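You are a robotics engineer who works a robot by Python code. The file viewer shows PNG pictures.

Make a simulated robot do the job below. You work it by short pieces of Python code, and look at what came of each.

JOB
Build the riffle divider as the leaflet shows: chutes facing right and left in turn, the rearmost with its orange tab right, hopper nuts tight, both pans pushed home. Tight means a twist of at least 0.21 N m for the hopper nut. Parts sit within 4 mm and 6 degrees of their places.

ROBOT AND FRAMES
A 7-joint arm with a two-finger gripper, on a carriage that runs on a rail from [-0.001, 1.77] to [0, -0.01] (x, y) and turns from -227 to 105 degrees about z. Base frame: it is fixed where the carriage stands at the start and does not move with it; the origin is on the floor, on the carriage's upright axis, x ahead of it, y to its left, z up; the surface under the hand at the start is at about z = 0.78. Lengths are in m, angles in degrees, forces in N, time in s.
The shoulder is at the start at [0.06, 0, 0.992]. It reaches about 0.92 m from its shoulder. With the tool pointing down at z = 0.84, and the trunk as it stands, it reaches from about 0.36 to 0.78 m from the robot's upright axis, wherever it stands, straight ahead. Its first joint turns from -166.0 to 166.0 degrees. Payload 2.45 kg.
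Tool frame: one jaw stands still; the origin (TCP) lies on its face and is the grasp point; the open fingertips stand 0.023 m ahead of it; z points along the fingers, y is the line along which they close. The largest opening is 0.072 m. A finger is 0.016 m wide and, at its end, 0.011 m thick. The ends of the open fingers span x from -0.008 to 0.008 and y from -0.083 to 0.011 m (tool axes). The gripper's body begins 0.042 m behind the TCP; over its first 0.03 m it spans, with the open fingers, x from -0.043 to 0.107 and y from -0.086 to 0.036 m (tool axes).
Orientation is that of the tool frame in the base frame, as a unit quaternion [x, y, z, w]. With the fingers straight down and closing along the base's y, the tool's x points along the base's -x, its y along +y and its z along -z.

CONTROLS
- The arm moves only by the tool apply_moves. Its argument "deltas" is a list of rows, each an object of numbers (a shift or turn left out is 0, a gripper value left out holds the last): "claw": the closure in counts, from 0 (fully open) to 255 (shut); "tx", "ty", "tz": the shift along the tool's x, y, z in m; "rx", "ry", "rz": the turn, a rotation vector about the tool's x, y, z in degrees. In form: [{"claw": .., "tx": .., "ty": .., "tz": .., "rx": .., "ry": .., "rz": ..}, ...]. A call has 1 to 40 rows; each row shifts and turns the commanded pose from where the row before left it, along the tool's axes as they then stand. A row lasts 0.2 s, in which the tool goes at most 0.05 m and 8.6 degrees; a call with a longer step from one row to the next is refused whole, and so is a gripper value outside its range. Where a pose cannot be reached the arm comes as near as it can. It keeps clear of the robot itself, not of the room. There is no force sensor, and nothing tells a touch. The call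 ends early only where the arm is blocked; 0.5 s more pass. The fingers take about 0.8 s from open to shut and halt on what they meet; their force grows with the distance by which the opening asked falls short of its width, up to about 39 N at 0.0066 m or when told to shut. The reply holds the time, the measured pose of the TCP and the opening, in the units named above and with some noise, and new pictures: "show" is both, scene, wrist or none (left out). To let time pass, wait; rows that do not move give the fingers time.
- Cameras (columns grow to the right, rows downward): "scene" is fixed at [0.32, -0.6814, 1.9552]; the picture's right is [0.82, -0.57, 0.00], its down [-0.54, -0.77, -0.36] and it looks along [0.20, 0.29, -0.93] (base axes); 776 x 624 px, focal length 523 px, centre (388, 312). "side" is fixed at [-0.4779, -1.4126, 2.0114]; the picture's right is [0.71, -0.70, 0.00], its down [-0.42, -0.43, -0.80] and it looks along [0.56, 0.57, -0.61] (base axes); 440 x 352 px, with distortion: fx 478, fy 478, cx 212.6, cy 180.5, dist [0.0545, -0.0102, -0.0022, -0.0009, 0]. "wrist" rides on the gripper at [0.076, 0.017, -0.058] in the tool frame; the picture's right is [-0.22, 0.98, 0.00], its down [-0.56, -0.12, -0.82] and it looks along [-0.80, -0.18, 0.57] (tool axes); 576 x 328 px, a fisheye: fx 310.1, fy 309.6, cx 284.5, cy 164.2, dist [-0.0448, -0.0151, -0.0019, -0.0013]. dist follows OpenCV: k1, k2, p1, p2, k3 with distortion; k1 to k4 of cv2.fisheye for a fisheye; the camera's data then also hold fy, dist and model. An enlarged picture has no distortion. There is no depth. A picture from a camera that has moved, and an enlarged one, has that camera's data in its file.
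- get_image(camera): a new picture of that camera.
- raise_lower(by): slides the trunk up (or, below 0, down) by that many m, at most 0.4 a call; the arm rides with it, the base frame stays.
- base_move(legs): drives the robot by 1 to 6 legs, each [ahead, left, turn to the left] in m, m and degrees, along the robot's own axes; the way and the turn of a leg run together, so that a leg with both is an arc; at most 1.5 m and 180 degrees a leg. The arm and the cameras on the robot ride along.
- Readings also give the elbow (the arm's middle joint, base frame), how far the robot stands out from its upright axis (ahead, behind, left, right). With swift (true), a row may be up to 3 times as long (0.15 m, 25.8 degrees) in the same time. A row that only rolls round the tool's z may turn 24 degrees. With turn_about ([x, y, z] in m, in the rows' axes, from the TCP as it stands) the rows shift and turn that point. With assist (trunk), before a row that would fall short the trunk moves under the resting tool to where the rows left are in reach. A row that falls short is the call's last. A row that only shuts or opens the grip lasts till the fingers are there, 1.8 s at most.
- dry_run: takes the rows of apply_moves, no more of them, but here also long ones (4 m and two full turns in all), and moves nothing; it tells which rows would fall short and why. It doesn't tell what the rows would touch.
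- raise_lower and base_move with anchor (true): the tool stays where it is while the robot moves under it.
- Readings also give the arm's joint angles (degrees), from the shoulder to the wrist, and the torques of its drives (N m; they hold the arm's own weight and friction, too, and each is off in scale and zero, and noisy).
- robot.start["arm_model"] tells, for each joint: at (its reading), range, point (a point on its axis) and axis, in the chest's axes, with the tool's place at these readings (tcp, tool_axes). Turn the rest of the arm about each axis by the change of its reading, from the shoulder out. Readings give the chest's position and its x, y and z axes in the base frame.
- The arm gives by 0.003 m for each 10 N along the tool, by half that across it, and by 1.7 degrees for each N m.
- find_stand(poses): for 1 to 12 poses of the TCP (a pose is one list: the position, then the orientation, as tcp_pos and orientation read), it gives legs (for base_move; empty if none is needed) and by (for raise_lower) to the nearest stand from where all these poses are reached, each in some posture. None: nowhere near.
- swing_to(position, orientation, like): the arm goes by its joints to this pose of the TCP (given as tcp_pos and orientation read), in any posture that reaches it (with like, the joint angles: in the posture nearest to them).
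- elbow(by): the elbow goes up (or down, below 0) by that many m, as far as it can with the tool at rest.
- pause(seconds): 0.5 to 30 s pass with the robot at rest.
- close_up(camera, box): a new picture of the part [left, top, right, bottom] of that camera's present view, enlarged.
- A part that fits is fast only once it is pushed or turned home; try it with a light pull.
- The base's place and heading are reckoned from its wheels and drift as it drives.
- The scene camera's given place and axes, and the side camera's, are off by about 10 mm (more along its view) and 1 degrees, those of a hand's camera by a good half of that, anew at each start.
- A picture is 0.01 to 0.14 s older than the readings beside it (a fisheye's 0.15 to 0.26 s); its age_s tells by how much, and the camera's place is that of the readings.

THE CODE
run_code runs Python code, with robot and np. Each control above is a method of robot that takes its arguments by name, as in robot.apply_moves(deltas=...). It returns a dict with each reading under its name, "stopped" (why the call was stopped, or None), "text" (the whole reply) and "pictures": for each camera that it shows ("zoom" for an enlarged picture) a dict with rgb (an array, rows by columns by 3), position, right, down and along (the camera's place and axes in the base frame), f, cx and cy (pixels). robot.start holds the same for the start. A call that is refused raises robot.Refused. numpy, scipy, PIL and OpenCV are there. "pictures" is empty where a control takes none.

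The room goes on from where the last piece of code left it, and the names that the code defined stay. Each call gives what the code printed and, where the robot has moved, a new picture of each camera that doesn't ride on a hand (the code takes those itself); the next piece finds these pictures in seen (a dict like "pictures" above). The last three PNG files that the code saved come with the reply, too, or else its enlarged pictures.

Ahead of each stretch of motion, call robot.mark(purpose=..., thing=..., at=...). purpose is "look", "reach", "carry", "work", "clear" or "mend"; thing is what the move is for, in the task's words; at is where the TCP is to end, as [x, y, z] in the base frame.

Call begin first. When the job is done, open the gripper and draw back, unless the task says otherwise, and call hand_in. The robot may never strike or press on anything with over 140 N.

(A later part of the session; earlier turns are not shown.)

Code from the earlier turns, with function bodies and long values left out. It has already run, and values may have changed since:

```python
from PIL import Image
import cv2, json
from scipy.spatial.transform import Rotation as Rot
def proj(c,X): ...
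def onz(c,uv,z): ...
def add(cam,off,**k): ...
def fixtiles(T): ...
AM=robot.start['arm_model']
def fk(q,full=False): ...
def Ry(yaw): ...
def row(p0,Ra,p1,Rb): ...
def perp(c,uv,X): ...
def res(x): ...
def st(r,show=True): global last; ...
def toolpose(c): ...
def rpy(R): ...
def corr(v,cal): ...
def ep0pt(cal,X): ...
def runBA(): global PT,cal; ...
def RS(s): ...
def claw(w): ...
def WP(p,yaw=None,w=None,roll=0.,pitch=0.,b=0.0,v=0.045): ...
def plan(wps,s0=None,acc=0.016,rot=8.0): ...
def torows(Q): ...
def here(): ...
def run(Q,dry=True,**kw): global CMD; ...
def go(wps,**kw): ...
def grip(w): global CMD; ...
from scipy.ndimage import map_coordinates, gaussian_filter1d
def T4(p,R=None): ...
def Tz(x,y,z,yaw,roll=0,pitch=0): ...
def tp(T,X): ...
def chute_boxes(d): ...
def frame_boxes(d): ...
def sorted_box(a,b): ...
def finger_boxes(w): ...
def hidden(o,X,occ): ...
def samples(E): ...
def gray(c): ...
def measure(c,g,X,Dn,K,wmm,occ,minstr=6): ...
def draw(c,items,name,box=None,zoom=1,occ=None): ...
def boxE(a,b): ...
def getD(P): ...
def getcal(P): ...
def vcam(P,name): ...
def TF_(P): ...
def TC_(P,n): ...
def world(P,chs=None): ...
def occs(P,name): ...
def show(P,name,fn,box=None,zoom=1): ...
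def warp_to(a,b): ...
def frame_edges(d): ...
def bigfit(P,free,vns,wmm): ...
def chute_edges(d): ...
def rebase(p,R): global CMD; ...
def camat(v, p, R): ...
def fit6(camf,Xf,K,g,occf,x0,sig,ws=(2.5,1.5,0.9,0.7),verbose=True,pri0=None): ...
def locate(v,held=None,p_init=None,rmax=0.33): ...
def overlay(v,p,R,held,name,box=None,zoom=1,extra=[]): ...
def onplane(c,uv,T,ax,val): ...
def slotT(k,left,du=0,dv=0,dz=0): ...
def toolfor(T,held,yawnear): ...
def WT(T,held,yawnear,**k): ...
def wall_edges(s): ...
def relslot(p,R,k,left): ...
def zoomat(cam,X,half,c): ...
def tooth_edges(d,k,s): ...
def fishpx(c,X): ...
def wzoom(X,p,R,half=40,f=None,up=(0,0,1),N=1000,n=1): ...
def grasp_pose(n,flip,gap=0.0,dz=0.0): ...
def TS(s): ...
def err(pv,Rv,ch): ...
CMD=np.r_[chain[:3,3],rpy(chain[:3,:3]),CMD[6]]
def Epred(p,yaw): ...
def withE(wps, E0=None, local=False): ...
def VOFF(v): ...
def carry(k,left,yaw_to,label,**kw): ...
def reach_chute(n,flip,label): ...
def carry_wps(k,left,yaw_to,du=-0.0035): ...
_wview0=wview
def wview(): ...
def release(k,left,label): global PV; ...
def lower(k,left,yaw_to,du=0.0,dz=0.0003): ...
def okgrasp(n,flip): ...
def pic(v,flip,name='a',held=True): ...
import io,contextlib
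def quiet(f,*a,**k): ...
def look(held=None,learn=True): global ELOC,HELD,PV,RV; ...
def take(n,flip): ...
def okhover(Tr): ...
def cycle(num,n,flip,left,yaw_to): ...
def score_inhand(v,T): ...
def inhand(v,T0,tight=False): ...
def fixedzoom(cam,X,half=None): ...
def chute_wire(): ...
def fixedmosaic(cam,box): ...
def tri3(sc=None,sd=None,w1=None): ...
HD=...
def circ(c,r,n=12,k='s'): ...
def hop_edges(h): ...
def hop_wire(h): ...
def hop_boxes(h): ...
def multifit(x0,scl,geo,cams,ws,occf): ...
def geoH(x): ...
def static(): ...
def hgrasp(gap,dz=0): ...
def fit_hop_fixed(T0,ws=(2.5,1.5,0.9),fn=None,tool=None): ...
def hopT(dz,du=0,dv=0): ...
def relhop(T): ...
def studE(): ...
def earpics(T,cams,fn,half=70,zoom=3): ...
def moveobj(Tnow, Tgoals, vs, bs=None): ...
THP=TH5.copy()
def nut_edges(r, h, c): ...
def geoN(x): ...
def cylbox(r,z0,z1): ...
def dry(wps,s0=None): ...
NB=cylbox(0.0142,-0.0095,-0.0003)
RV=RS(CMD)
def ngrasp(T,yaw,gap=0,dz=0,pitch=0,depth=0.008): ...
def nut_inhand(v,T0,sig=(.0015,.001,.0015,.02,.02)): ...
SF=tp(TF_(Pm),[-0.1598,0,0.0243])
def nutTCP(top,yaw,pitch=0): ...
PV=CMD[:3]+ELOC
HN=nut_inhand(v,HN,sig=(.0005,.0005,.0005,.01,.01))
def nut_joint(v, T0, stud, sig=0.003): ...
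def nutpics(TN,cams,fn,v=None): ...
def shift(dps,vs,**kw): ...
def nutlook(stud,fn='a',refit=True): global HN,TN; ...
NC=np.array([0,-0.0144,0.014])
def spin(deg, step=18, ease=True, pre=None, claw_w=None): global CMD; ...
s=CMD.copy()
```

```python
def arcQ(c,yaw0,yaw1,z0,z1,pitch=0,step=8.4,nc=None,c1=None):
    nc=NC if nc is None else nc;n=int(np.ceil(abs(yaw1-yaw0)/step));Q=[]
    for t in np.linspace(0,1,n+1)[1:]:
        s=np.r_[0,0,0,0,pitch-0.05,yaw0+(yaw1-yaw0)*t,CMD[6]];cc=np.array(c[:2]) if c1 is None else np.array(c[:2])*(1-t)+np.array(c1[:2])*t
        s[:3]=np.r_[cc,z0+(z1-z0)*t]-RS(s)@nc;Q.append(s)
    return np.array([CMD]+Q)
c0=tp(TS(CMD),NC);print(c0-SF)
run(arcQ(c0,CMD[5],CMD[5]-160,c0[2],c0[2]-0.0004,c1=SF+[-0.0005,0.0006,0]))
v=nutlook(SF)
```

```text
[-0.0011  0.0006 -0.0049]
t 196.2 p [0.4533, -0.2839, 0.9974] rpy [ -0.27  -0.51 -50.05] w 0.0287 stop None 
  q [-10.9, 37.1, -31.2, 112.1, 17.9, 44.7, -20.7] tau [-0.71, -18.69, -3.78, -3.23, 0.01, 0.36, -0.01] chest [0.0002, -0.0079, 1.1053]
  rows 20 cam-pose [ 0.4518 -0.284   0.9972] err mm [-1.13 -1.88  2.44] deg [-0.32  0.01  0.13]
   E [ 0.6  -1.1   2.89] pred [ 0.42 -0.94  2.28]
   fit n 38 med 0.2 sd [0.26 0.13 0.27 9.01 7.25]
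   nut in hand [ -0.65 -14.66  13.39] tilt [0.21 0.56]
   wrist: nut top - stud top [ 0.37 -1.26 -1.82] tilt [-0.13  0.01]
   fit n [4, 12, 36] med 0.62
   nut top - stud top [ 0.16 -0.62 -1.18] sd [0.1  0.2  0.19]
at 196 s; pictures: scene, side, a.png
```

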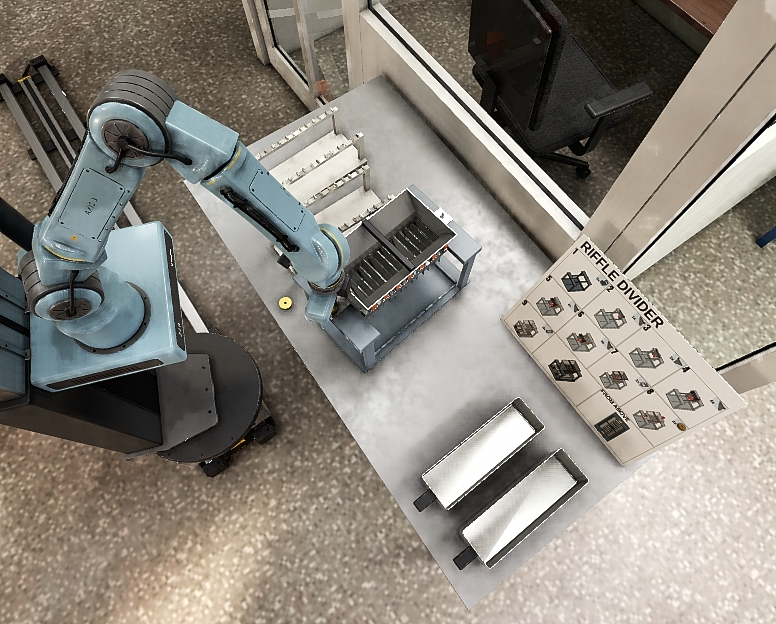

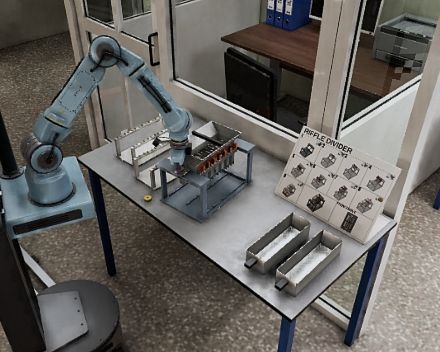

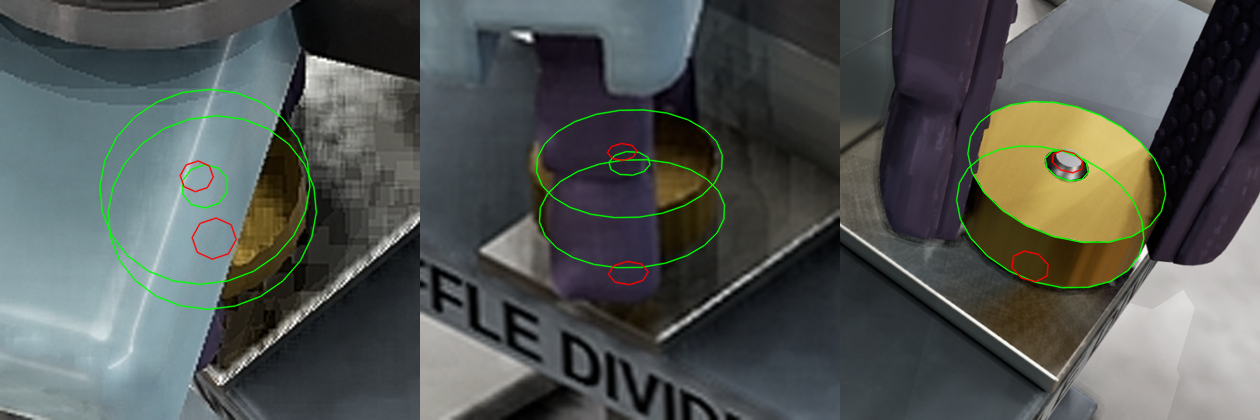

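```python
def protrusion(fn=None,h0=0.001):
    # stud tip above the nut's top face, from an enlarged wrist picture
    vz=wzoom(HN[:3,3],np.zeros(3),np.eye(3),half=48,up=RS(CMD)@[0,0,-1],N=900,n=2);c=camat(vz,np.zeros(3),np.eye(3));g=gray(vz['cam'])
    X,Dn,K=samples(circ([0,0,0],0.015,36)+circ([0,0,-0.01],0.015,36));T0=HN.copy()
    def TT(x): return T4(T0[:3,3]+x[:3],T0[:3,:3]@Rot.from_rotvec([x[3],x[4],0]).as_matrix())
    wd=last['grip_width'];fb=[([-.0085,0,-.045],[.0085,.015,.0235]),([-.0085,-wd-.015,-.045],[.0085,-wd,.0235])]
    x,sd=fit6(lambda x:c,lambda x:(tp(TT(x),X),Dn@TT(x)[:3,:3].T),K,g,lambda x:[(np.eye(4),fb),(TT(x),NB)],np.zeros(5),np.array([.0007,.0007,.0007,.015,.015]),ws=(1.5,0.8,0.5),verbose=False)
    T=TT(x);u0=proj(c,T[:3,3]);u1=proj(c,tp(T,[0,0,0.005]));ax=(u1-u0)/5
    # grey blob = stud
    im=vz['cam']['rgb'].astype(float);mx=im.max(2);sat=(mx-im.min(2))/(mx+1);yy,xx=np.mgrid[:900,:900]
    rel=np.stack([xx-u0[0],yy-u0[1]],-1);al=rel@ax/(ax@ax);sc=c['f']/np.linalg.norm(T[:3,3]-c['position'])/1000;lat=(rel@[ax[1],-ax[0]])/np.linalg.norm(ax)/sc
    m=(sat<0.3)&(mx>50)&(np.abs(lat)<1.0)&(al>-3)&(al<12)
    prof=np.bincount(((al[m]+3)*20).astype(int),minlength=301);top=np.where(prof>prof.max()*0.4)[0].max()/20-3
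    print('   stud far edge at %.2f mm along the axis'%top)
    if fn:
        a=draw(c,[(T,circ([0,0,0],0.015,36)+circ([0,0,0],0.0032,16),(0,255,0))],None,[int(u0[0])-200,int(u0[1])-260,int(u0[0])+200,int(u0[1])+140]);Image.fromarray(a).save(fn+'.png')
    return top
PR=[(160,protrusion('b'))]
c0=tp(TS(CMD),NC)
run(arcQ(c0,CMD[5],-215,c0[2],c0[2]-0.0004))
v=quiet(look,None,False);HN=nut_inhand(v,HN,sig=(.001,.0005,.001,.015,.015));TN=T4(PV,RV)@HN;print((TN[:3,3]-SF)*1000)
PR.append((325,protrusion('a')))
```

```text
stud far edge at 11.95 mm along the axis
t 200.5 p [0.4342, -0.3052, 0.996] rpy [ -0.01  -0.36 144.83] w 0.0287 stop None 
  q [-30.8, 60.8, -74.3, 112.5, 44.4, 78.4, 99.6] tau [0.3, -21.38, -10.69, -2.76, 0.63, 0.22, -0.11] chest [0.0001, -0.0078, 1.1055]
  rows 20 cam-pose [ 0.4328 -0.3044  0.9957] err mm [-0.83 -1.24  1.27] deg [0.09 0.12 0.02]
   E [-0.12 -1.05  3.24] pred [ 0.48 -0.9   3.6 ]
   fit n 36 med 0.5 sd [ 0.37  0.17  0.38 10.08  8.05]
   nut in hand [ -0.53 -14.75  13.19] tilt [-0.33  0.32]
[-0.8898  0.1654 -1.6927]
   stud far edge at 11.95 mm along the axis
at 200 s; pictures: scene, side, b.png, a.png
```

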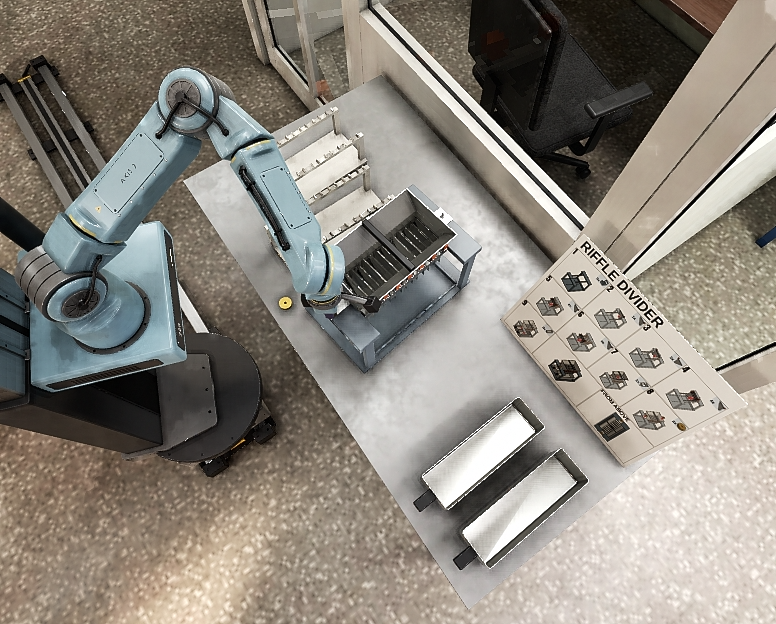

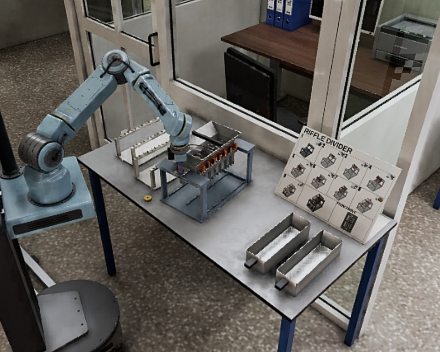

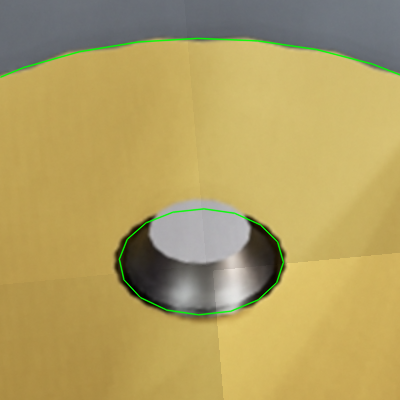

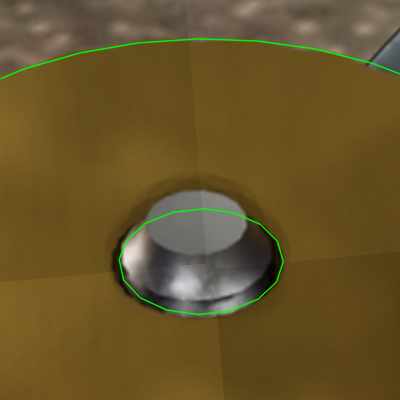

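```python
def protrusion(fn=None):
    vz=wzoom(HN[:3,3],np.zeros(3),np.eye(3),half=48,up=RS(CMD)@[0,0,-1],N=900,n=2);c=camat(vz,np.zeros(3),np.eye(3));g=gray(vz['cam'])
    X,Dn,K=samples(circ([0,0,0],0.015,36)+circ([0,0,-0.01],0.015,36));T0=HN.copy()
    def TT(x): return T4(T0[:3,3]+x[:3],T0[:3,:3]@Rot.from_rotvec([x[3],x[4],0]).as_matrix())
    wd=last['grip_width'];fb=[([-.0085,0,-.045],[.0085,.015,.0235]),([-.0085,-wd-.015,-.045],[.0085,-wd,.0235])]
    x,sd=fit6(lambda x:c,lambda x:(tp(TT(x),X),Dn@TT(x)[:3,:3].T),K,g,lambda x:[(np.eye(4),fb),(TT(x),NB)],np.zeros(5),np.array([.0007,.0007,.0007,.015,.015]),ws=(1.5,0.8,0.5),verbose=False)
    T=TT(x);u0=proj(c,T[:3,3]);best=[]
    a=np.linspace(0,2*np.pi,48,endpoint=False);ring=np.stack([np.cos(a),np.sin(a),0*a],1);im=cv2.GaussianBlur(vz['cam']['rgb'].astype(np.float32),(0,0),1.0)
    def smp(U): return np.stack([map_coordinates(im[...,k],[U[:,1],U[:,0]],order=1) for k in range(3)],1)
    for h in np.arange(0,0.008,0.00004):
        for dl in(-0.0002,0,0.0002):
            off=np.linalg.inv(T[:3,:3])@[0,dl,0]+[0,0,h]
            i_=smp(proj(c,tp(T,ring*0.00175+off)));o_=smp(proj(c,tp(T,ring*0.0021+off)))
            best.append((np.sqrt(np.abs(i_-o_).sum(1)).mean()-0.15*i_.std(0).mean(),h,off))
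    _,h,off=max(best,key=lambda b:b[0]);print('   stud stands out %.2f mm'%(h*1000))
    if fn: Image.fromarray(draw(c,[(T,circ([0,0,0],0.0032,16)+circ(off,0.00193,16),(0,255,0))],None,[int(u0[0])-150,int(u0[1])-200,int(u0[0])+150,int(u0[1])+100])).save(fn+'.png')
    return h*1000
h=protrusion('b')
def runlong(Q):
    for i in range(0,len(Q)-1,40):
        t=robot.dry_run(deltas=torows(Q[i:i+41]))['text'];assert 'every row' in t,t
        run(Q[i:i+41],dry=False)
def centreQ(c,yaw,z,w,pitch=0):
    nc=np.array([0,-0.0144-max(0,w-0.0288)/2,0.0145]);s=np.r_[0,0,0,0,pitch-0.05,yaw,w];s[:3]=np.r_[c[:2],z]-RS(s)@nc;return s,nc
cF=SF+[-0.0003,0.0009,0]
def nutz(h): return SF[2]-h/1000-0.0026   # commanded height of the nut's top
def rewind(c,yaw_to,z,w=0.038):
    s,nc=centreQ(c,CMD[5],z,w);run(np.array([CMD,s]));runlong(arcQ(c,CMD[5],yaw_to,z,z,nc=nc))
def regrip(c,z,w=0.027):
    s,nc=centreQ(c,CMD[5],z,0.0288);s1=s.copy();s1[6]=0.032;s[6]=w;run(np.array([CMD,s1,s]))
c0=tp(TS(CMD),NC);print(c0-SF,nutz(h)-SF[2])
run(arcQ(c0,CMD[5],-260,c0[2],c0[2]))
rewind(cF,128,nutz(h+0.12))
v=quiet(look,None,False);print('nut axis in hand',(RV.T@(SF-[0,0,h/1000]-PV)*1000).round(2))
```

```text
stud stands out 2.04 mm
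[-0.0005  0.0006 -0.0057] -0.0046400000000000885
t 202.0 p [0.427, -0.2962, 0.9961] rpy [ 0.15 -0.18 99.98] w 0.0287 stop None 
  q [-34.0, 68.7, -83.1, 114.8, 46.3, 89.9, 135.7] tau [1.48, -20.38, -13.08, -1.4, -0.08, -0.22, -0.03] chest [0.0005, -0.0077, 1.1055]
  rows 6 cam-pose [ 0.427  -0.2956  0.9953] err mm [-0.68 -1.74  0.91] deg [0.18 0.08 0.01]
t 202.7 p [0.4237, -0.2965, 0.9977] rpy [ 0.15 -0.18 99.98] w 0.0375 stop None 
  q [-33.8, 68.4, -83.2, 115.3, 46.3, 89.7, 135.1] tau [0.23, -20.95, -12.06, -1.61, 0.14, 0.08, -0.11] chest [0.0002, -0.0079, 1.1055]
  rows 1 cam-pose [ 0.4212 -0.2967  0.9978] err mm [-2.12 -2.33  1.91] deg [ 0.1   0.09 -0.02]
t 211.1 p [0.4243, -0.2872, 0.9985] rpy [ 0.03 -0.16 70.78] w 0.0375 stop None 
  q [17.1, 31.4, 3.3, 116.5, -12.6, 37.3, -112.6] tau [0.03, -20.27, 0.68, -4.06, 0.17, -0.01, -0.07] chest [0.0002, -0.0079, 1.107]
  rows 40 cam-pose [ 0.4236 -0.286   0.9977] err mm [-0.53 -1.32  1.85] deg [-0.02  0.01  0.61]
t 212.9 p [0.4262, -0.3044, 0.997] rpy [  0.05   0.15 128.56] w 0.0375 stop None 
  q [29.1, 33.6, 17.3, 114.0, -27.4, 40.4, -160.1] tau [-0.06, -20.3, 2.71, -4.23, 0.16, 0.08, -0.11] chest [0.0003, -0.0078, 1.1071]
  rows 7 cam-pose [ 0.4252 -0.3042  0.9976] err mm [-1.9  -1.46  1.69] deg [-0.2  -0.07  0.66]
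   E [-0.81 -0.88  2.53] pred [ 0.51 -0.98  3.46]
nut axis in hand [  0.89 -19.86  14.3 ]
at 213 s; pictures: scene, side, b.png
```

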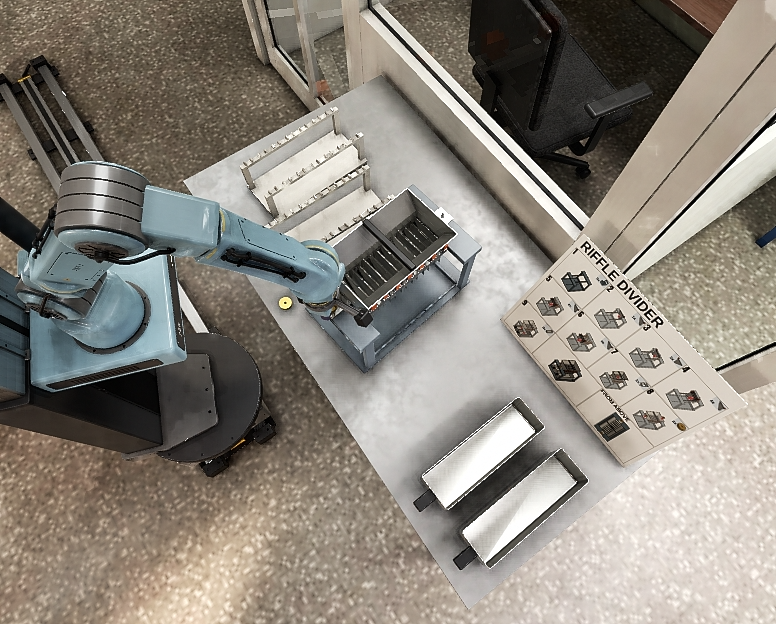

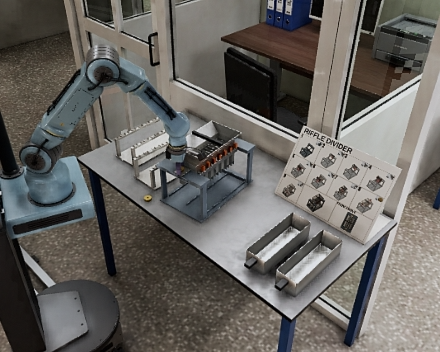

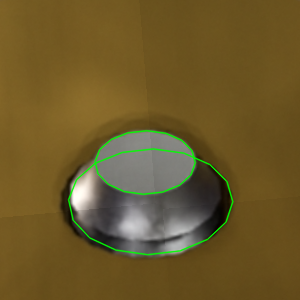

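```python
NC=np.array([0,-0.0144,0.0145]);cF=SF+[0.0,0.0009,0]
regrip(cF,nutz(2.2));HN=T4(NC,HN[:3,:3])
runlong(arcQ(cF,CMD[5],-66,nutz(2.2),nutz(2.75)));h=protrusion('b')
if last['joint torques'][6]<0.1:
    runlong(arcQ(cF,CMD[5],-260,nutz(2.75),nutz(3.3)));h=protrusion('a')
```

```text
t 213.6 p [0.4307, -0.302, 0.999] rpy [  0.05   0.15 128.56] w 0.0288 stop None 
  q [28.4, 33.7, 17.2, 113.6, -27.4, 40.6, -159.5] tau [-0.76, -20.64, 3.86, -3.66, 0.34, -0.12, -0.11] chest [0.0002, -0.008, 1.1071]
  rows 2 cam-pose [ 0.4297 -0.3014  0.9984] err mm [-1.31 -1.49  2.6 ] deg [-0.12  0.05  0.46]
t 218.7 p [0.4553, -0.286, 0.9985] rpy [  0.06  -0.1  -65.66] w 0.0288 stop None 
  q [-13.4, 38.8, -35.6, 111.4, 21.8, 47.2, -10.2] tau [0.04, -20.08, -4.34, -3.24, -0.17, 0.37, -0.12] chest [-0.0002, -0.0083, 1.1082]
  rows 24 cam-pose [ 0.4547 -0.2859  0.9981] err mm [-0.77 -0.74  2.76] deg [ 0.04 -0.19  0.44]
   stud stands out 2.56 mm
t 223.9 p [0.4277, -0.2963, 0.998] rpy [  0.07  -0.09 100.23] w 0.0288 stop None 
  q [-34.0, 68.5, -83.1, 114.8, 46.4, 89.8, 135.5] tau [0.82, -20.21, -11.91, -1.64, -0.11, 0.03, -0.12] chest [-0.0, -0.0081, 1.1073]
  rows 24 cam-pose [ 0.4257 -0.2947  0.9975] err mm [-2.48 -1.18  2.74] deg [-0.06 -0.01  0.3 ]
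   stud stands out 2.92 mm
at 224 s; pictures: scene, side, b.png, a.png
```

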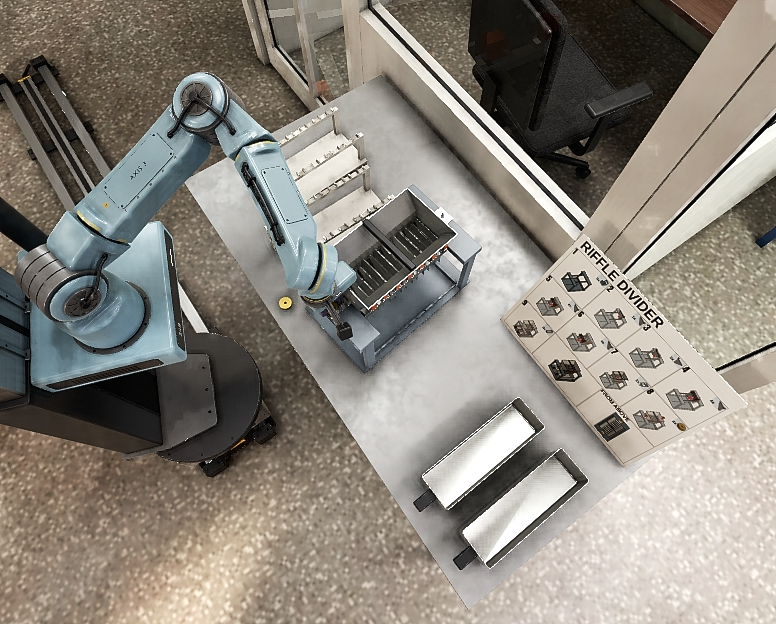

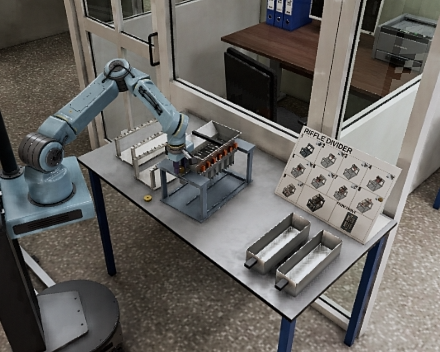

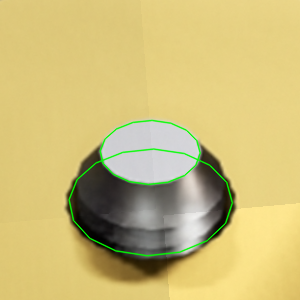

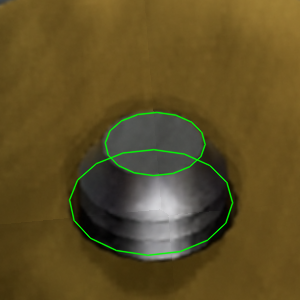

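```python
def knurl(fn=None):
    vz=wzoom(HN[:3,3],np.zeros(3),np.eye(3),half=52,up=RS(CMD)@[0,0,-1],N=1000,n=2);c=camat(vz,np.zeros(3),np.eye(3));g=gray(vz['cam'])
    X,Dn,K=samples(circ([0,0,0],0.015,36)+circ([0,0,-0.01],0.015,36));T0=T4(HN[:3,3],np.diag([1.,-1,-1]))
    def TT(x): return T4(T0[:3,3]+x[:3],T0[:3,:3]@Rot.from_rotvec([x[3],x[4],0]).as_matrix())
    wd=last['grip_width'];fb=[([-.0085,0,-.045],[.0085,.015,.0235]),([-.0085,-wd-.015,-.045],[.0085,-wd,.0235])]
    x,sd=fit6(lambda x:c,lambda x:(tp(TT(x),X),Dn@TT(x)[:3,:3].T),K,g,lambda x:[(np.eye(4),fb),(TT(x),NB)],np.zeros(5),np.array([.0007,.0007,.0007,.015,.015]),ws=(1.5,0.8,0.5),verbose=False)
    T=TT(x);a=np.radians(np.arange(-180,180,0.25));rr=np.arange(0.0138,0.0162,0.00003)
    Pp=np.stack([np.outer(rr,np.cos(a)),np.outer(rr,np.sin(a)),np.zeros((len(rr),len(a)))],-1).reshape(-1,3);U=proj(c,tp(T,Pp))
    im=np.stack([map_coordinates(vz['cam']['rgb'][...,k].astype(float),[U[:,1],U[:,0]],order=1) for k in range(3)],-1).reshape(len(rr),len(a),3)
    G=np.sqrt((gaussian_filter1d(im,2,axis=0,order=1)**2).sum(-1));G=gaussian_filter1d(G,3,axis=1);r=rr[G.argmax(0)]*1000
    ad=np.degrees(a);m=(np.abs(ad)<60)|(np.abs(ad)>135);r0=r-gaussian_filter1d(r,40,mode='wrap');r0=np.clip(r0,-.3,.3)
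    F={N:(r0[m]*np.exp(-1j*N*a[m])).mean() for N in range(12,64)};N=max(F,key=lambda n:abs(F[n]))
    print('   knurl N',N,'amp %.3f'%abs(F[N]),'phase deg %.2f'%(-np.degrees(np.angle(F[N]))/N),'| N=24: %.3f %.2f'%(abs(F[24]),-np.degrees(np.angle(F[24]))/24))
    if fn: Image.fromarray(cv2.resize(vz['cam']['rgb'],(600,600),interpolation=cv2.INTER_AREA)).save(fn+'.png')
    return F
k0=knurl('b')
runlong(arcQ(cF,CMD[5],CMD[5]-20,nutz(3.3),nutz(3.3)))
k1=knurl('a')
```

```text
knurl N 24 amp 0.068 phase deg 0.75 | N=24: 0.068 0.75
t 224.9 p [0.4273, -0.2902, 0.9974] rpy [-0.09  0.07 80.34] w 0.0288 stop None 
  q [-35.2, 72.3, -86.7, 115.4, 46.4, 95.3, 152.0] tau [1.09, -21.14, -12.86, -1.54, 0.13, -0.12, -0.09] chest [-0.0001, -0.008, 1.1073]
  rows 3 cam-pose [ 0.4263 -0.2906  0.9969] err mm [-1.88 -1.99  2.17] deg [-0.17  0.08  0.41]
   knurl N 24 amp 0.070 phase deg 0.75 | N=24: 0.070 0.75
at 225 s; pictures: scene, side, b.png, a.png
```

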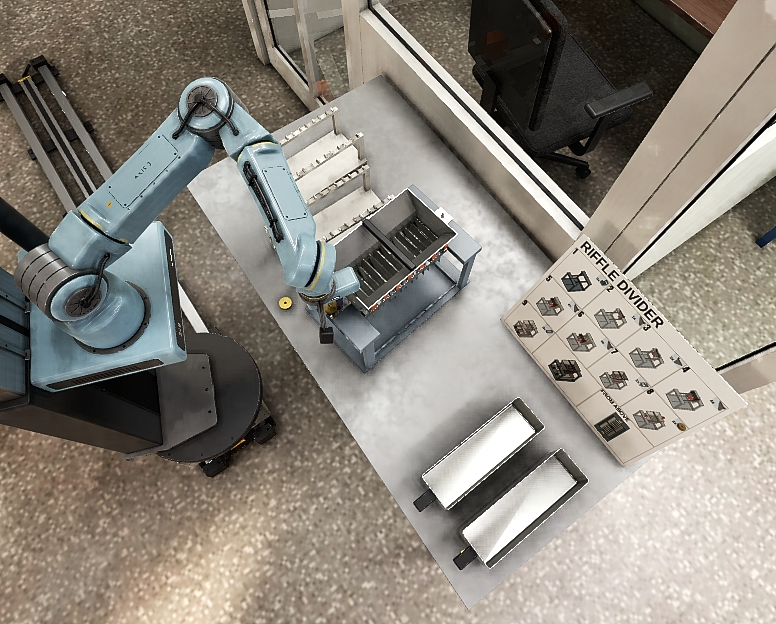

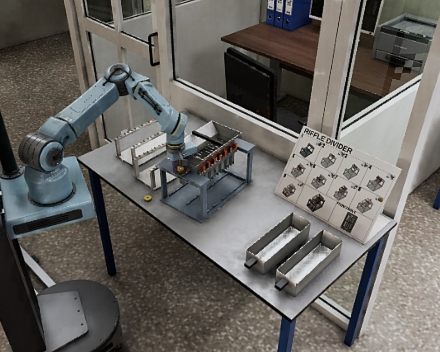

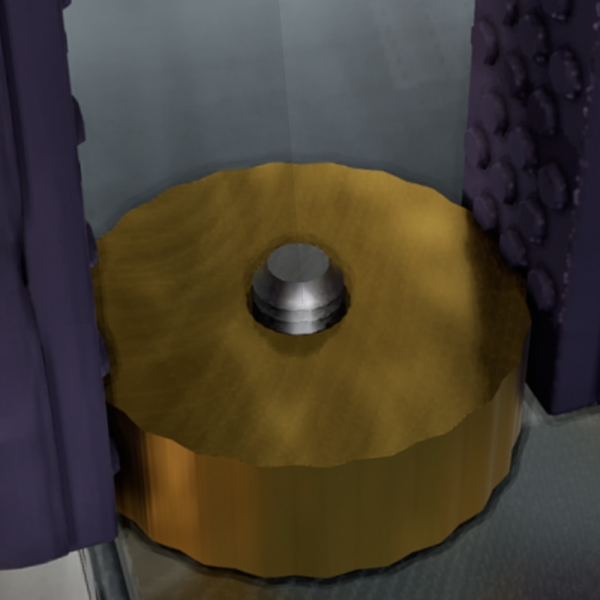

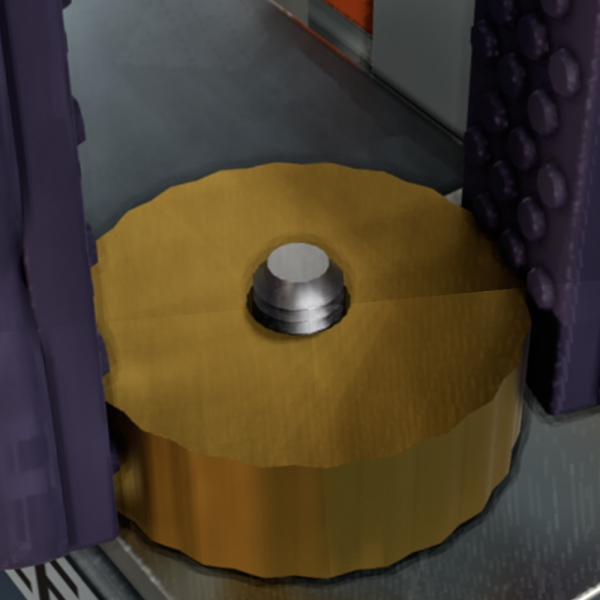

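```python
def q_(f,*a,**k):
    b=io.StringIO()
    try:
        with contextlib.redirect_stdout(b): return f(*a,**k)
    except BaseException:
        print(b.getvalue()[-2000:]);raise
def status(tag,fn=None):
    F=q_(knurl);h=q_(protrusion,fn);ph=-np.degrees(np.angle(F[24]))/24
    print(tag,'yaw %.1f (read %.1f) tau7 %.2f w %.4f knurl %.2f (%.3f) out %.2f'%(CMD[5],rpy(Rot.from_quat(last['orientation']).as_matrix())[2],last['joint torques'][6],last['grip_width'],ph,abs(F[24]),h));return ph,h
q_(rewind,cF,128,nutz(3.2));q_(regrip,cF,nutz(3.2))
ph0,h=status('regripped')
q_(runlong,arcQ(cF,CMD[5],128-200,nutz(3.2),nutz(3.7)));ph,h=status('978','a')
```

```text
regripped yaw 128.0 (read 128.8) tau7 -0.10 w 0.0295 knurl 0.01 (0.013) out 7.12
978 yaw -72.0 (read -71.4) tau7 -0.15 w 0.0293 knurl -3.22 (0.068) out 3.56
at 242 s; pictures: scene, side, a.png
```

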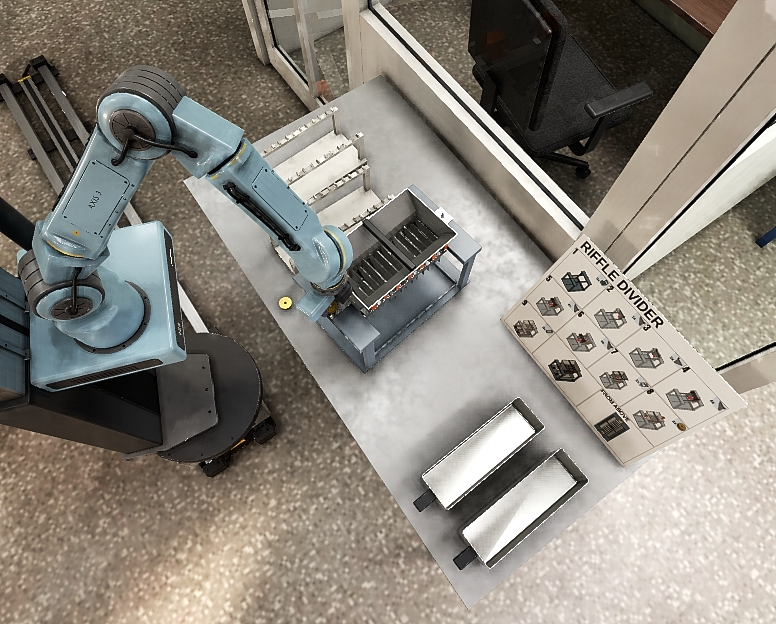

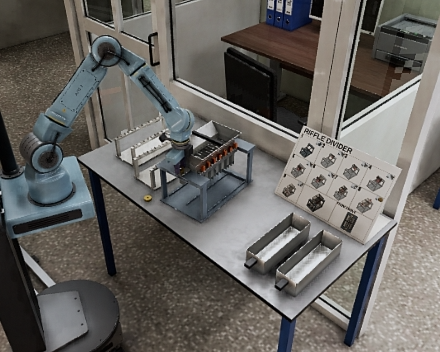

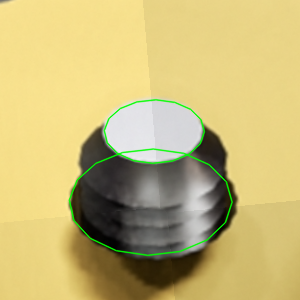

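```python
tot=978
while CMD[5]>-275:
    q_(runlong,arcQ(cF,CMD[5],CMD[5]-67.5,nutz(h+0.1),nutz(h+0.25)));tot+=67.5
    pp=ph;ph,h=status(str(tot),'a')
    if last['joint torques'][6]>0.02 or abs((ph-pp+7.5)%15-7.5)>1.5 or CMD[5]<-270: break
```

```text
1045.5 yaw -139.5 (read -138.9) tau7 -0.10 w 0.0293 knurl 3.63 (0.025) out 1.92
at 244 s; pictures: scene, side, a.png
```

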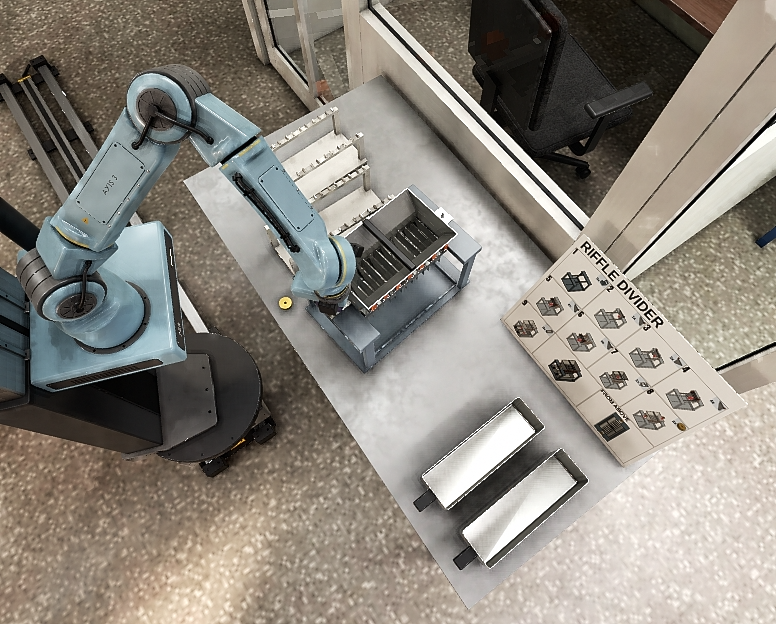

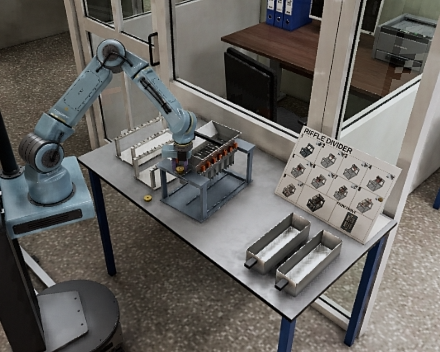

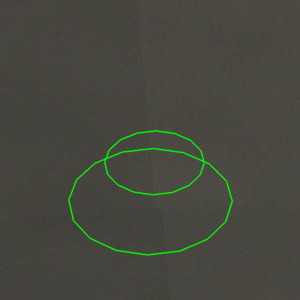

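```python
q_(runlong,arcQ(cF,CMD[5],CMD[5]-75,nutz(3.8),nutz(4.0)));tot+=75
ph,h=status(str(tot),'a');print(last['joint angles'],last['joint torques'])
```

```text
1120.5 yaw -214.5 (read 146.3) tau7 -0.08 w 0.0293 knurl -2.99 (0.057) out 4.04
[-30.5, 60.3, -73.7, 112.3, 44.1, 77.6, 99.2] [0.02, -20.84, -11.08, -3.13, 0.51, 0.32, -0.08]
at 246 s; pictures: scene, side, a.png
```

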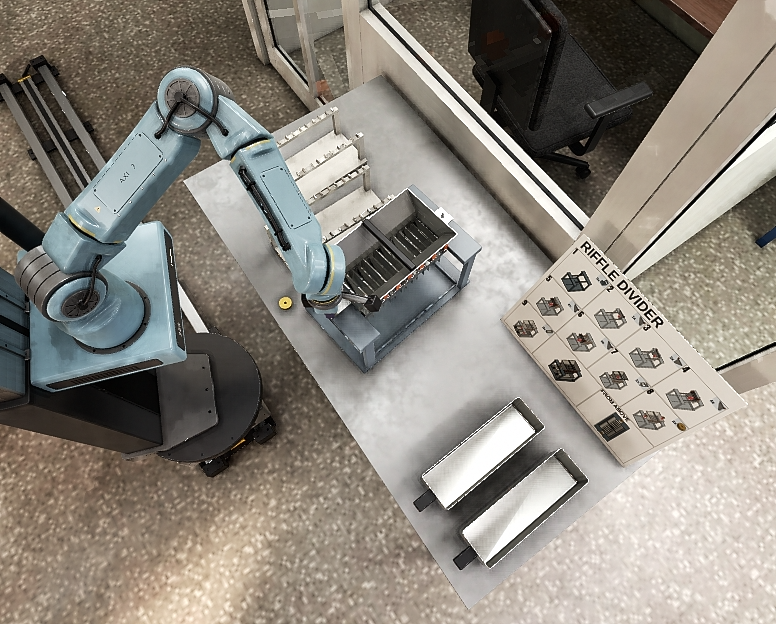

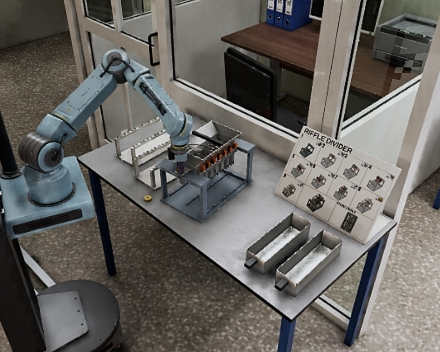

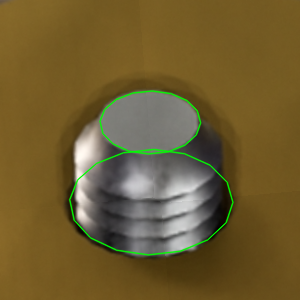

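```python
q_(runlong,arcQ(cF,CMD[5],CMD[5]-67.5,nutz(4.1),nutz(4.25)));tot+=67.5
ph,h=status(str(tot));print(last['joint angles'],last['joint torques'])
def sidepic(X,fn,h):
    cs=fixedzoom('side',X,18);top=np.array(X)-[0,0,h/1000]
    a=cv2.resize(cs['rgb'],None,fx=1.5,fy=1.5,interpolation=cv2.INTER_CUBIC);a=(255*(a/255.)**0.6).astype(np.uint8)
    b=draw(cs,[(T4(top),circ([0,0,0],0.015,24)+circ([0,0,-0.01],0.015,24),(0,255,0)),(THP,hop_edges(HD),(255,0,0))],None,None,1.5)
    Image.fromarray(np.hstack([a,b])).save(fn+'.png')
sidepic(SF,'a',h)
```

```text
1188.0 yaw -282.0 (read 78.5) tau7 -0.03 w 0.0293 knurl -1.75 (0.064) out 4.12
[-35.1, 72.6, -87.2, 115.2, 45.9, 96.6, 153.3] [-1.92, -22.15, -13.79, -3.2, 1.15, 0.62, -0.03]
at 248 s; pictures: scene, side, a.png
```

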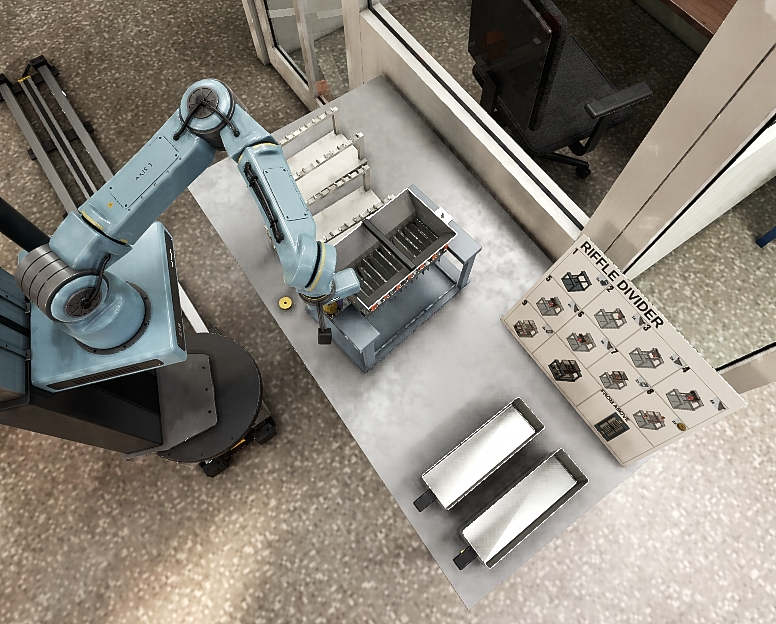

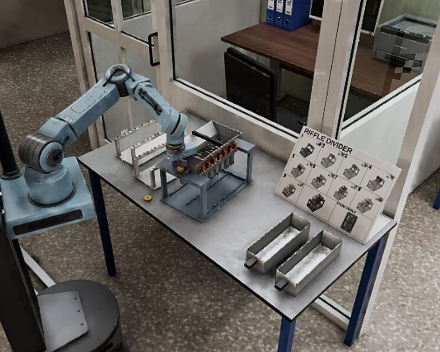

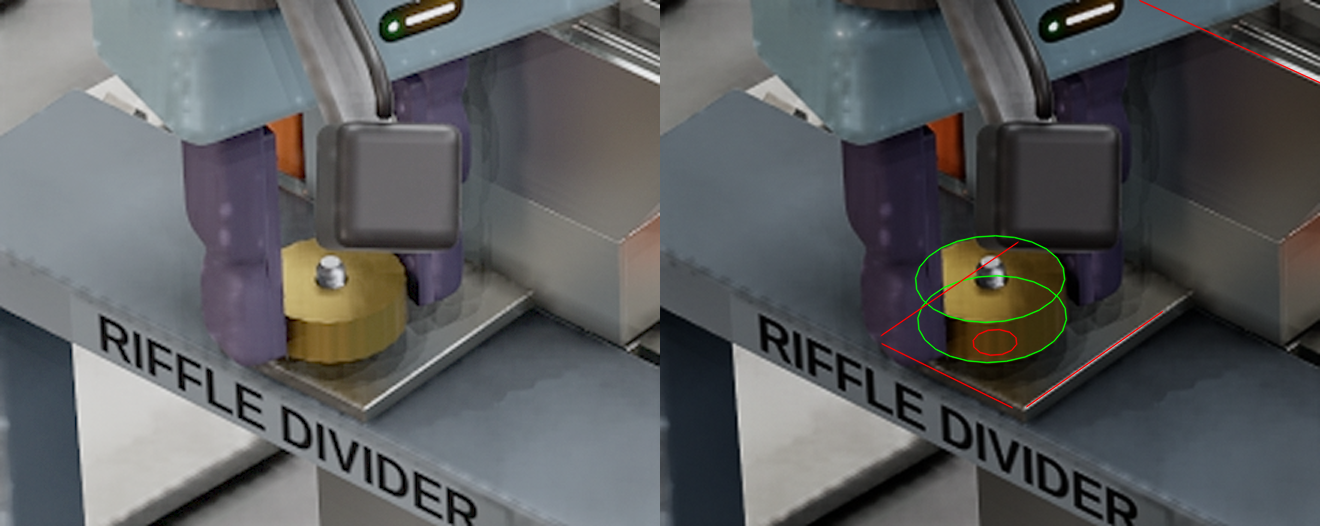

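```python
def jac(q,pt):
    T,Ts=fk(q,True);X=tp(T,pt);J=[]
    for i in range(7):
        a=Ts[i][:3,:3]@AM['axis'][i];o=tp(Ts[i],AM['point'][i]);J.append(np.r_[np.cross(a,X-o),a])
    return np.array(J)
def wrench(dt,q):
    J=jac(q,NC);sg=np.array([0.5,1.2,0.5,0.5,0.1,0.1,0.03]);pr=np.array([20,20,20,0.15,0.15,1.0])
    A=np.vstack([J/sg[:,None],np.diag(1/pr)]);w=np.linalg.lstsq(A,np.r_[np.array(dt)/sg,np.zeros(6)],rcond=None)[0];return w.round(2)
ref=np.array([1.09,-21.14,-12.86,-1.54,0.13,-0.12,-0.09])
print(wrench(np.array(last['joint torques'])-ref,last['joint angles']))
q_(runlong,arcQ(cF,CMD[5],CMD[5]-10,nutz(4.25),nutz(4.25)));tot+=10
ph,h=status(str(tot));print(last['joint angles'],last['joint torques'],wrench(np.array(last['joint torques'])-ref,last['joint angles']))
Image.fromarray(np.zeros((8,8,3),np.uint8)).save('a.png')
```

```text
[ 4.2   4.07  4.02 -0.14 -0.   -0.1 ]
1198.0 yaw -292.0 (read 68.6) tau7 -0.06 w 0.0293 knurl -1.69 (0.065) out 4.16
[-35.6, 74.6, -89.0, 115.4, 45.7, 99.5, 161.6] [-0.8, -22.04, -15.06, -2.65, 1.28, 0.45, -0.06] [ 4.34  2.11  5.72 -0.06 -0.11 -0.06]
at 249 s; pictures: scene, side, a.png
```

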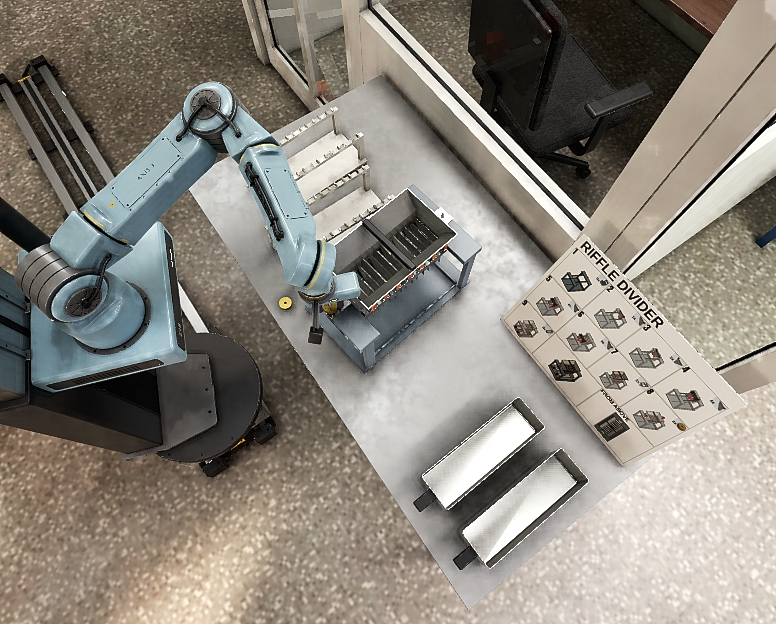

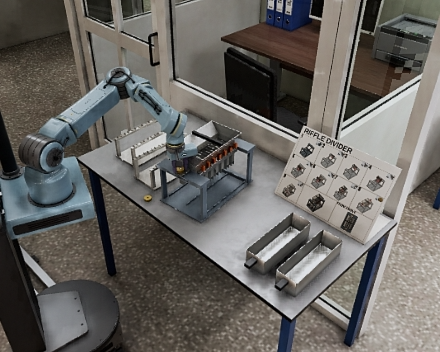

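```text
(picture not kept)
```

```python
def arcQ(c,yaw0,yaw1,z0,z1,pitch=0,step=8.57,nc=None,c1=None):
    nc=NC if nc is None else nc;n=int(np.ceil(abs(yaw1-yaw0)/step));Q=[]
    for t in np.linspace(0,1,n+1)[1:]:
        s=np.r_[0,0,0,0,pitch-0.05,yaw0+(yaw1-yaw0)*t,CMD[6]];cc=np.array(c[:2]) if c1 is None else np.array(c[:2])*(1-t)+np.array(c1[:2])*t
        s[:3]=np.r_[cc,z0+(z1-z0)*t]-RS(s)@nc;Q.append(s)
    return np.array([CMD]+Q)
def refitHN():
    global HN
    v=_wview0(box=[150,20,380,190],zoom=3,f=900,W=1000,H=900,al=(-0.72,-0.25,0.66));HN=q_(nut_inhand,v,T4(NC,np.diag([1.,-1,-1])));return (HN[:3,3]*1000).round(1)
q_(rewind,cF,50.5,nutz(4.5));q_(regrip,cF,nutz(4.5))
print(refitHN());ph,h=status('regripped');print(last['joint torques'])
for i in range(3):
    q_(runlong,arcQ(cF,CMD[5],CMD[5]-50,nutz(4.5+0.14*i),nutz(4.64+0.14*i)));tot+=50
    pp=ph;ph,h=status(str(tot),'a');print(last['joint torques'])
    if last['joint torques'][6]>0.02 or abs((ph-pp+7.5)%15-7.5)>1.5: break
```

```text
[ -1.1 -14.5  16.3]
regripped yaw 50.5 (read 51.2) tau7 -0.05 w 0.0288 knurl 0.30 (0.068) out 4.40
[-2.26, -20.78, 1.45, -4.12, 0.27, -0.15, -0.05]
1248.0 yaw 0.5 (read 1.1) tau7 -0.13 w 0.0288 knurl 0.41 (0.071) out 4.52
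[-0.56, -20.08, -1.23, -5.46, 0.22, -0.87, -0.13]
1298.0 yaw -49.5 (read -48.8) tau7 -0.13 w 0.0288 knurl 0.55 (0.061) out 4.60
[1.11, -20.55, -6.3, -5.13, -0.19, -0.96, -0.13]
1348.0 yaw -99.5 (read -98.8) tau7 -0.08 w 0.0288 knurl 0.20 (0.069) out 4.80
[-0.22, -21.02, -6.93, -4.26, 0.09, -0.56, -0.08]
at 263 s; pictures: scene, side, a.png
```

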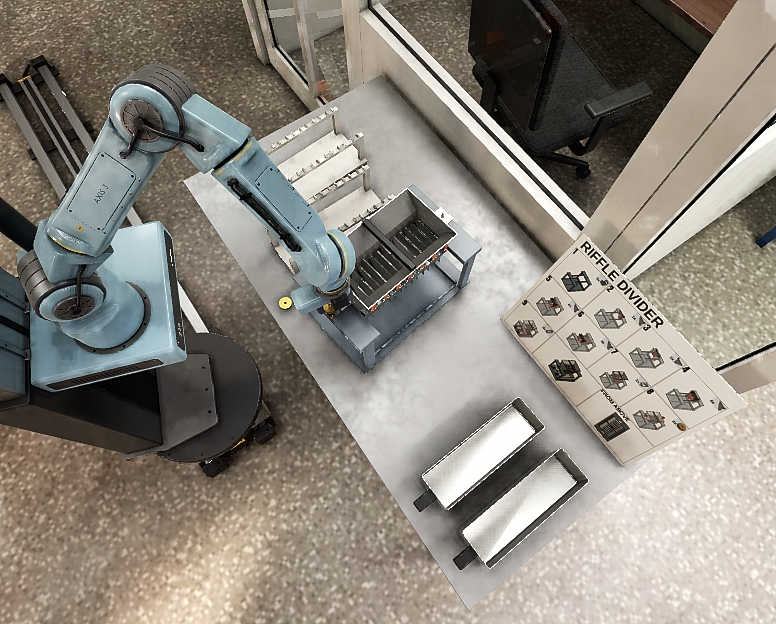

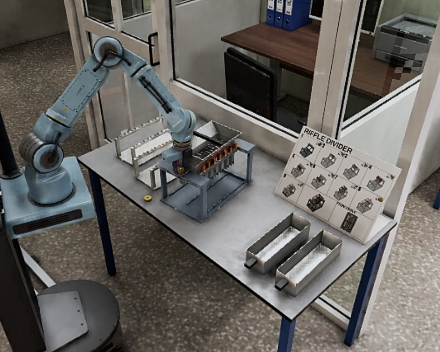

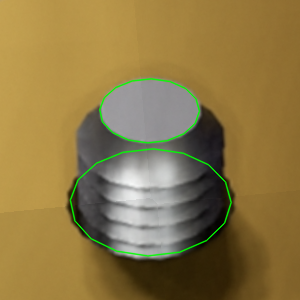

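```python
for dy in(112,75):
    z0=tp(TS(CMD),NC)[2];q_(runlong,arcQ(cF,CMD[5],CMD[5]-dy,z0,z0-dy/360000));tot+=dy
    pp=ph;ph,h=status(str(tot),'a');print(last['joint torques'])
    if last['joint torques'][6]>0.02 or abs((ph-pp+7.5)%15-7.5)>1.5: break
```

```text
1460.0 yaw -211.5 (read 149.6) tau7 0.09 w 0.0295 knurl 4.36 (0.048) out 5.04
[0.81, -20.08, -12.04, -2.42, 0.22, -0.11, 0.09]
at 267 s; pictures: scene, side, a.png
```

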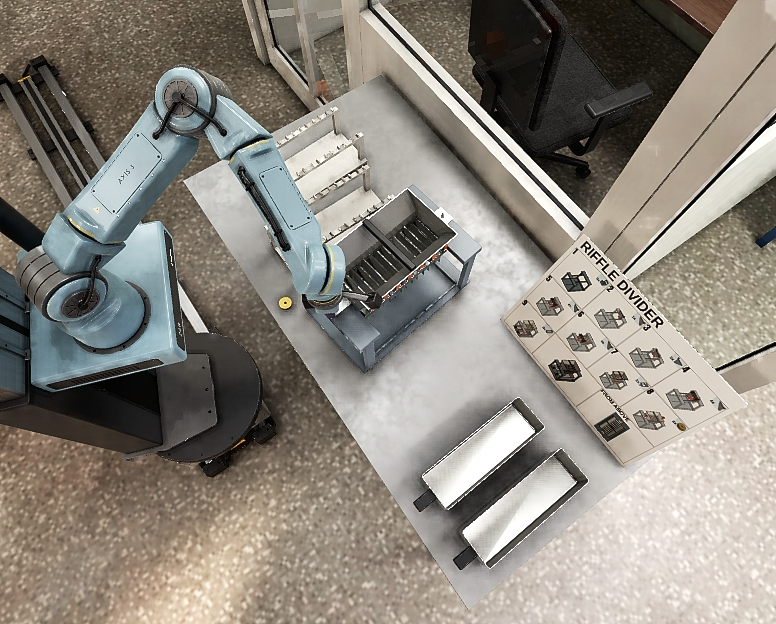

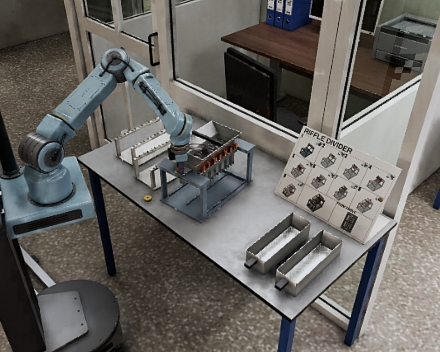

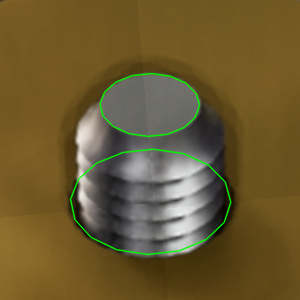

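```python
q_(grip,0.0235);ph,h=status('firm');print(last['joint torques'])
for i in range(6):
    z0=tp(TS(CMD),NC)[2];q_(runlong,arcQ(cF,CMD[5],CMD[5]-5,z0,z0))
    F=q_(knurl);print('yaw %.1f read %.1f knurl %.2f w %.4f'%(CMD[5],rpy(Rot.from_quat(last['orientation']).as_matrix())[2],-np.degrees(np.angle(F[24]))/24,last['grip_width']),last['joint torques'])
    if last['joint torques'][6]>0.24: break
Image.fromarray(np.zeros((8,8,3),np.uint8)).save('a.png')
```

```text
firm yaw -211.5 (read 149.3) tau7 0.07 w 0.0284 knurl 5.48 (0.051) out 4.96
[1.48, -19.82, -12.19, -2.38, 0.03, -0.23, 0.07]
yaw -216.5 read 144.8 knurl 5.96 w 0.0284 [1.58, -20.33, -12.6, -1.61, -0.02, -0.14, 0.03]
yaw -221.5 read 139.9 knurl 5.90 w 0.0284 [1.12, -20.65, -14.01, -1.94, -0.07, -0.21, 0.11]
yaw -226.5 read 134.6 knurl 5.53 w 0.0284 [1.87, -20.27, -12.73, -1.79, 0.14, -0.12, 0.16]
yaw -231.5 read 129.3 knurl 5.45 w 0.0284 [1.94, -20.08, -12.86, -1.63, 0.15, -0.18, 0.15]
yaw -236.5 read 124.6 knurl 5.51 w 0.0284 [0.52, -20.49, -12.77, -1.8, 0.26, 0.16, 0.2]
yaw -241.5 read 120.0 knurl 5.96 w 0.0284 [1.07, -20.96, -12.39, -1.95, 0.27, 0.29, 0.14]
at 270 s; pictures: scene, side, a.png
```

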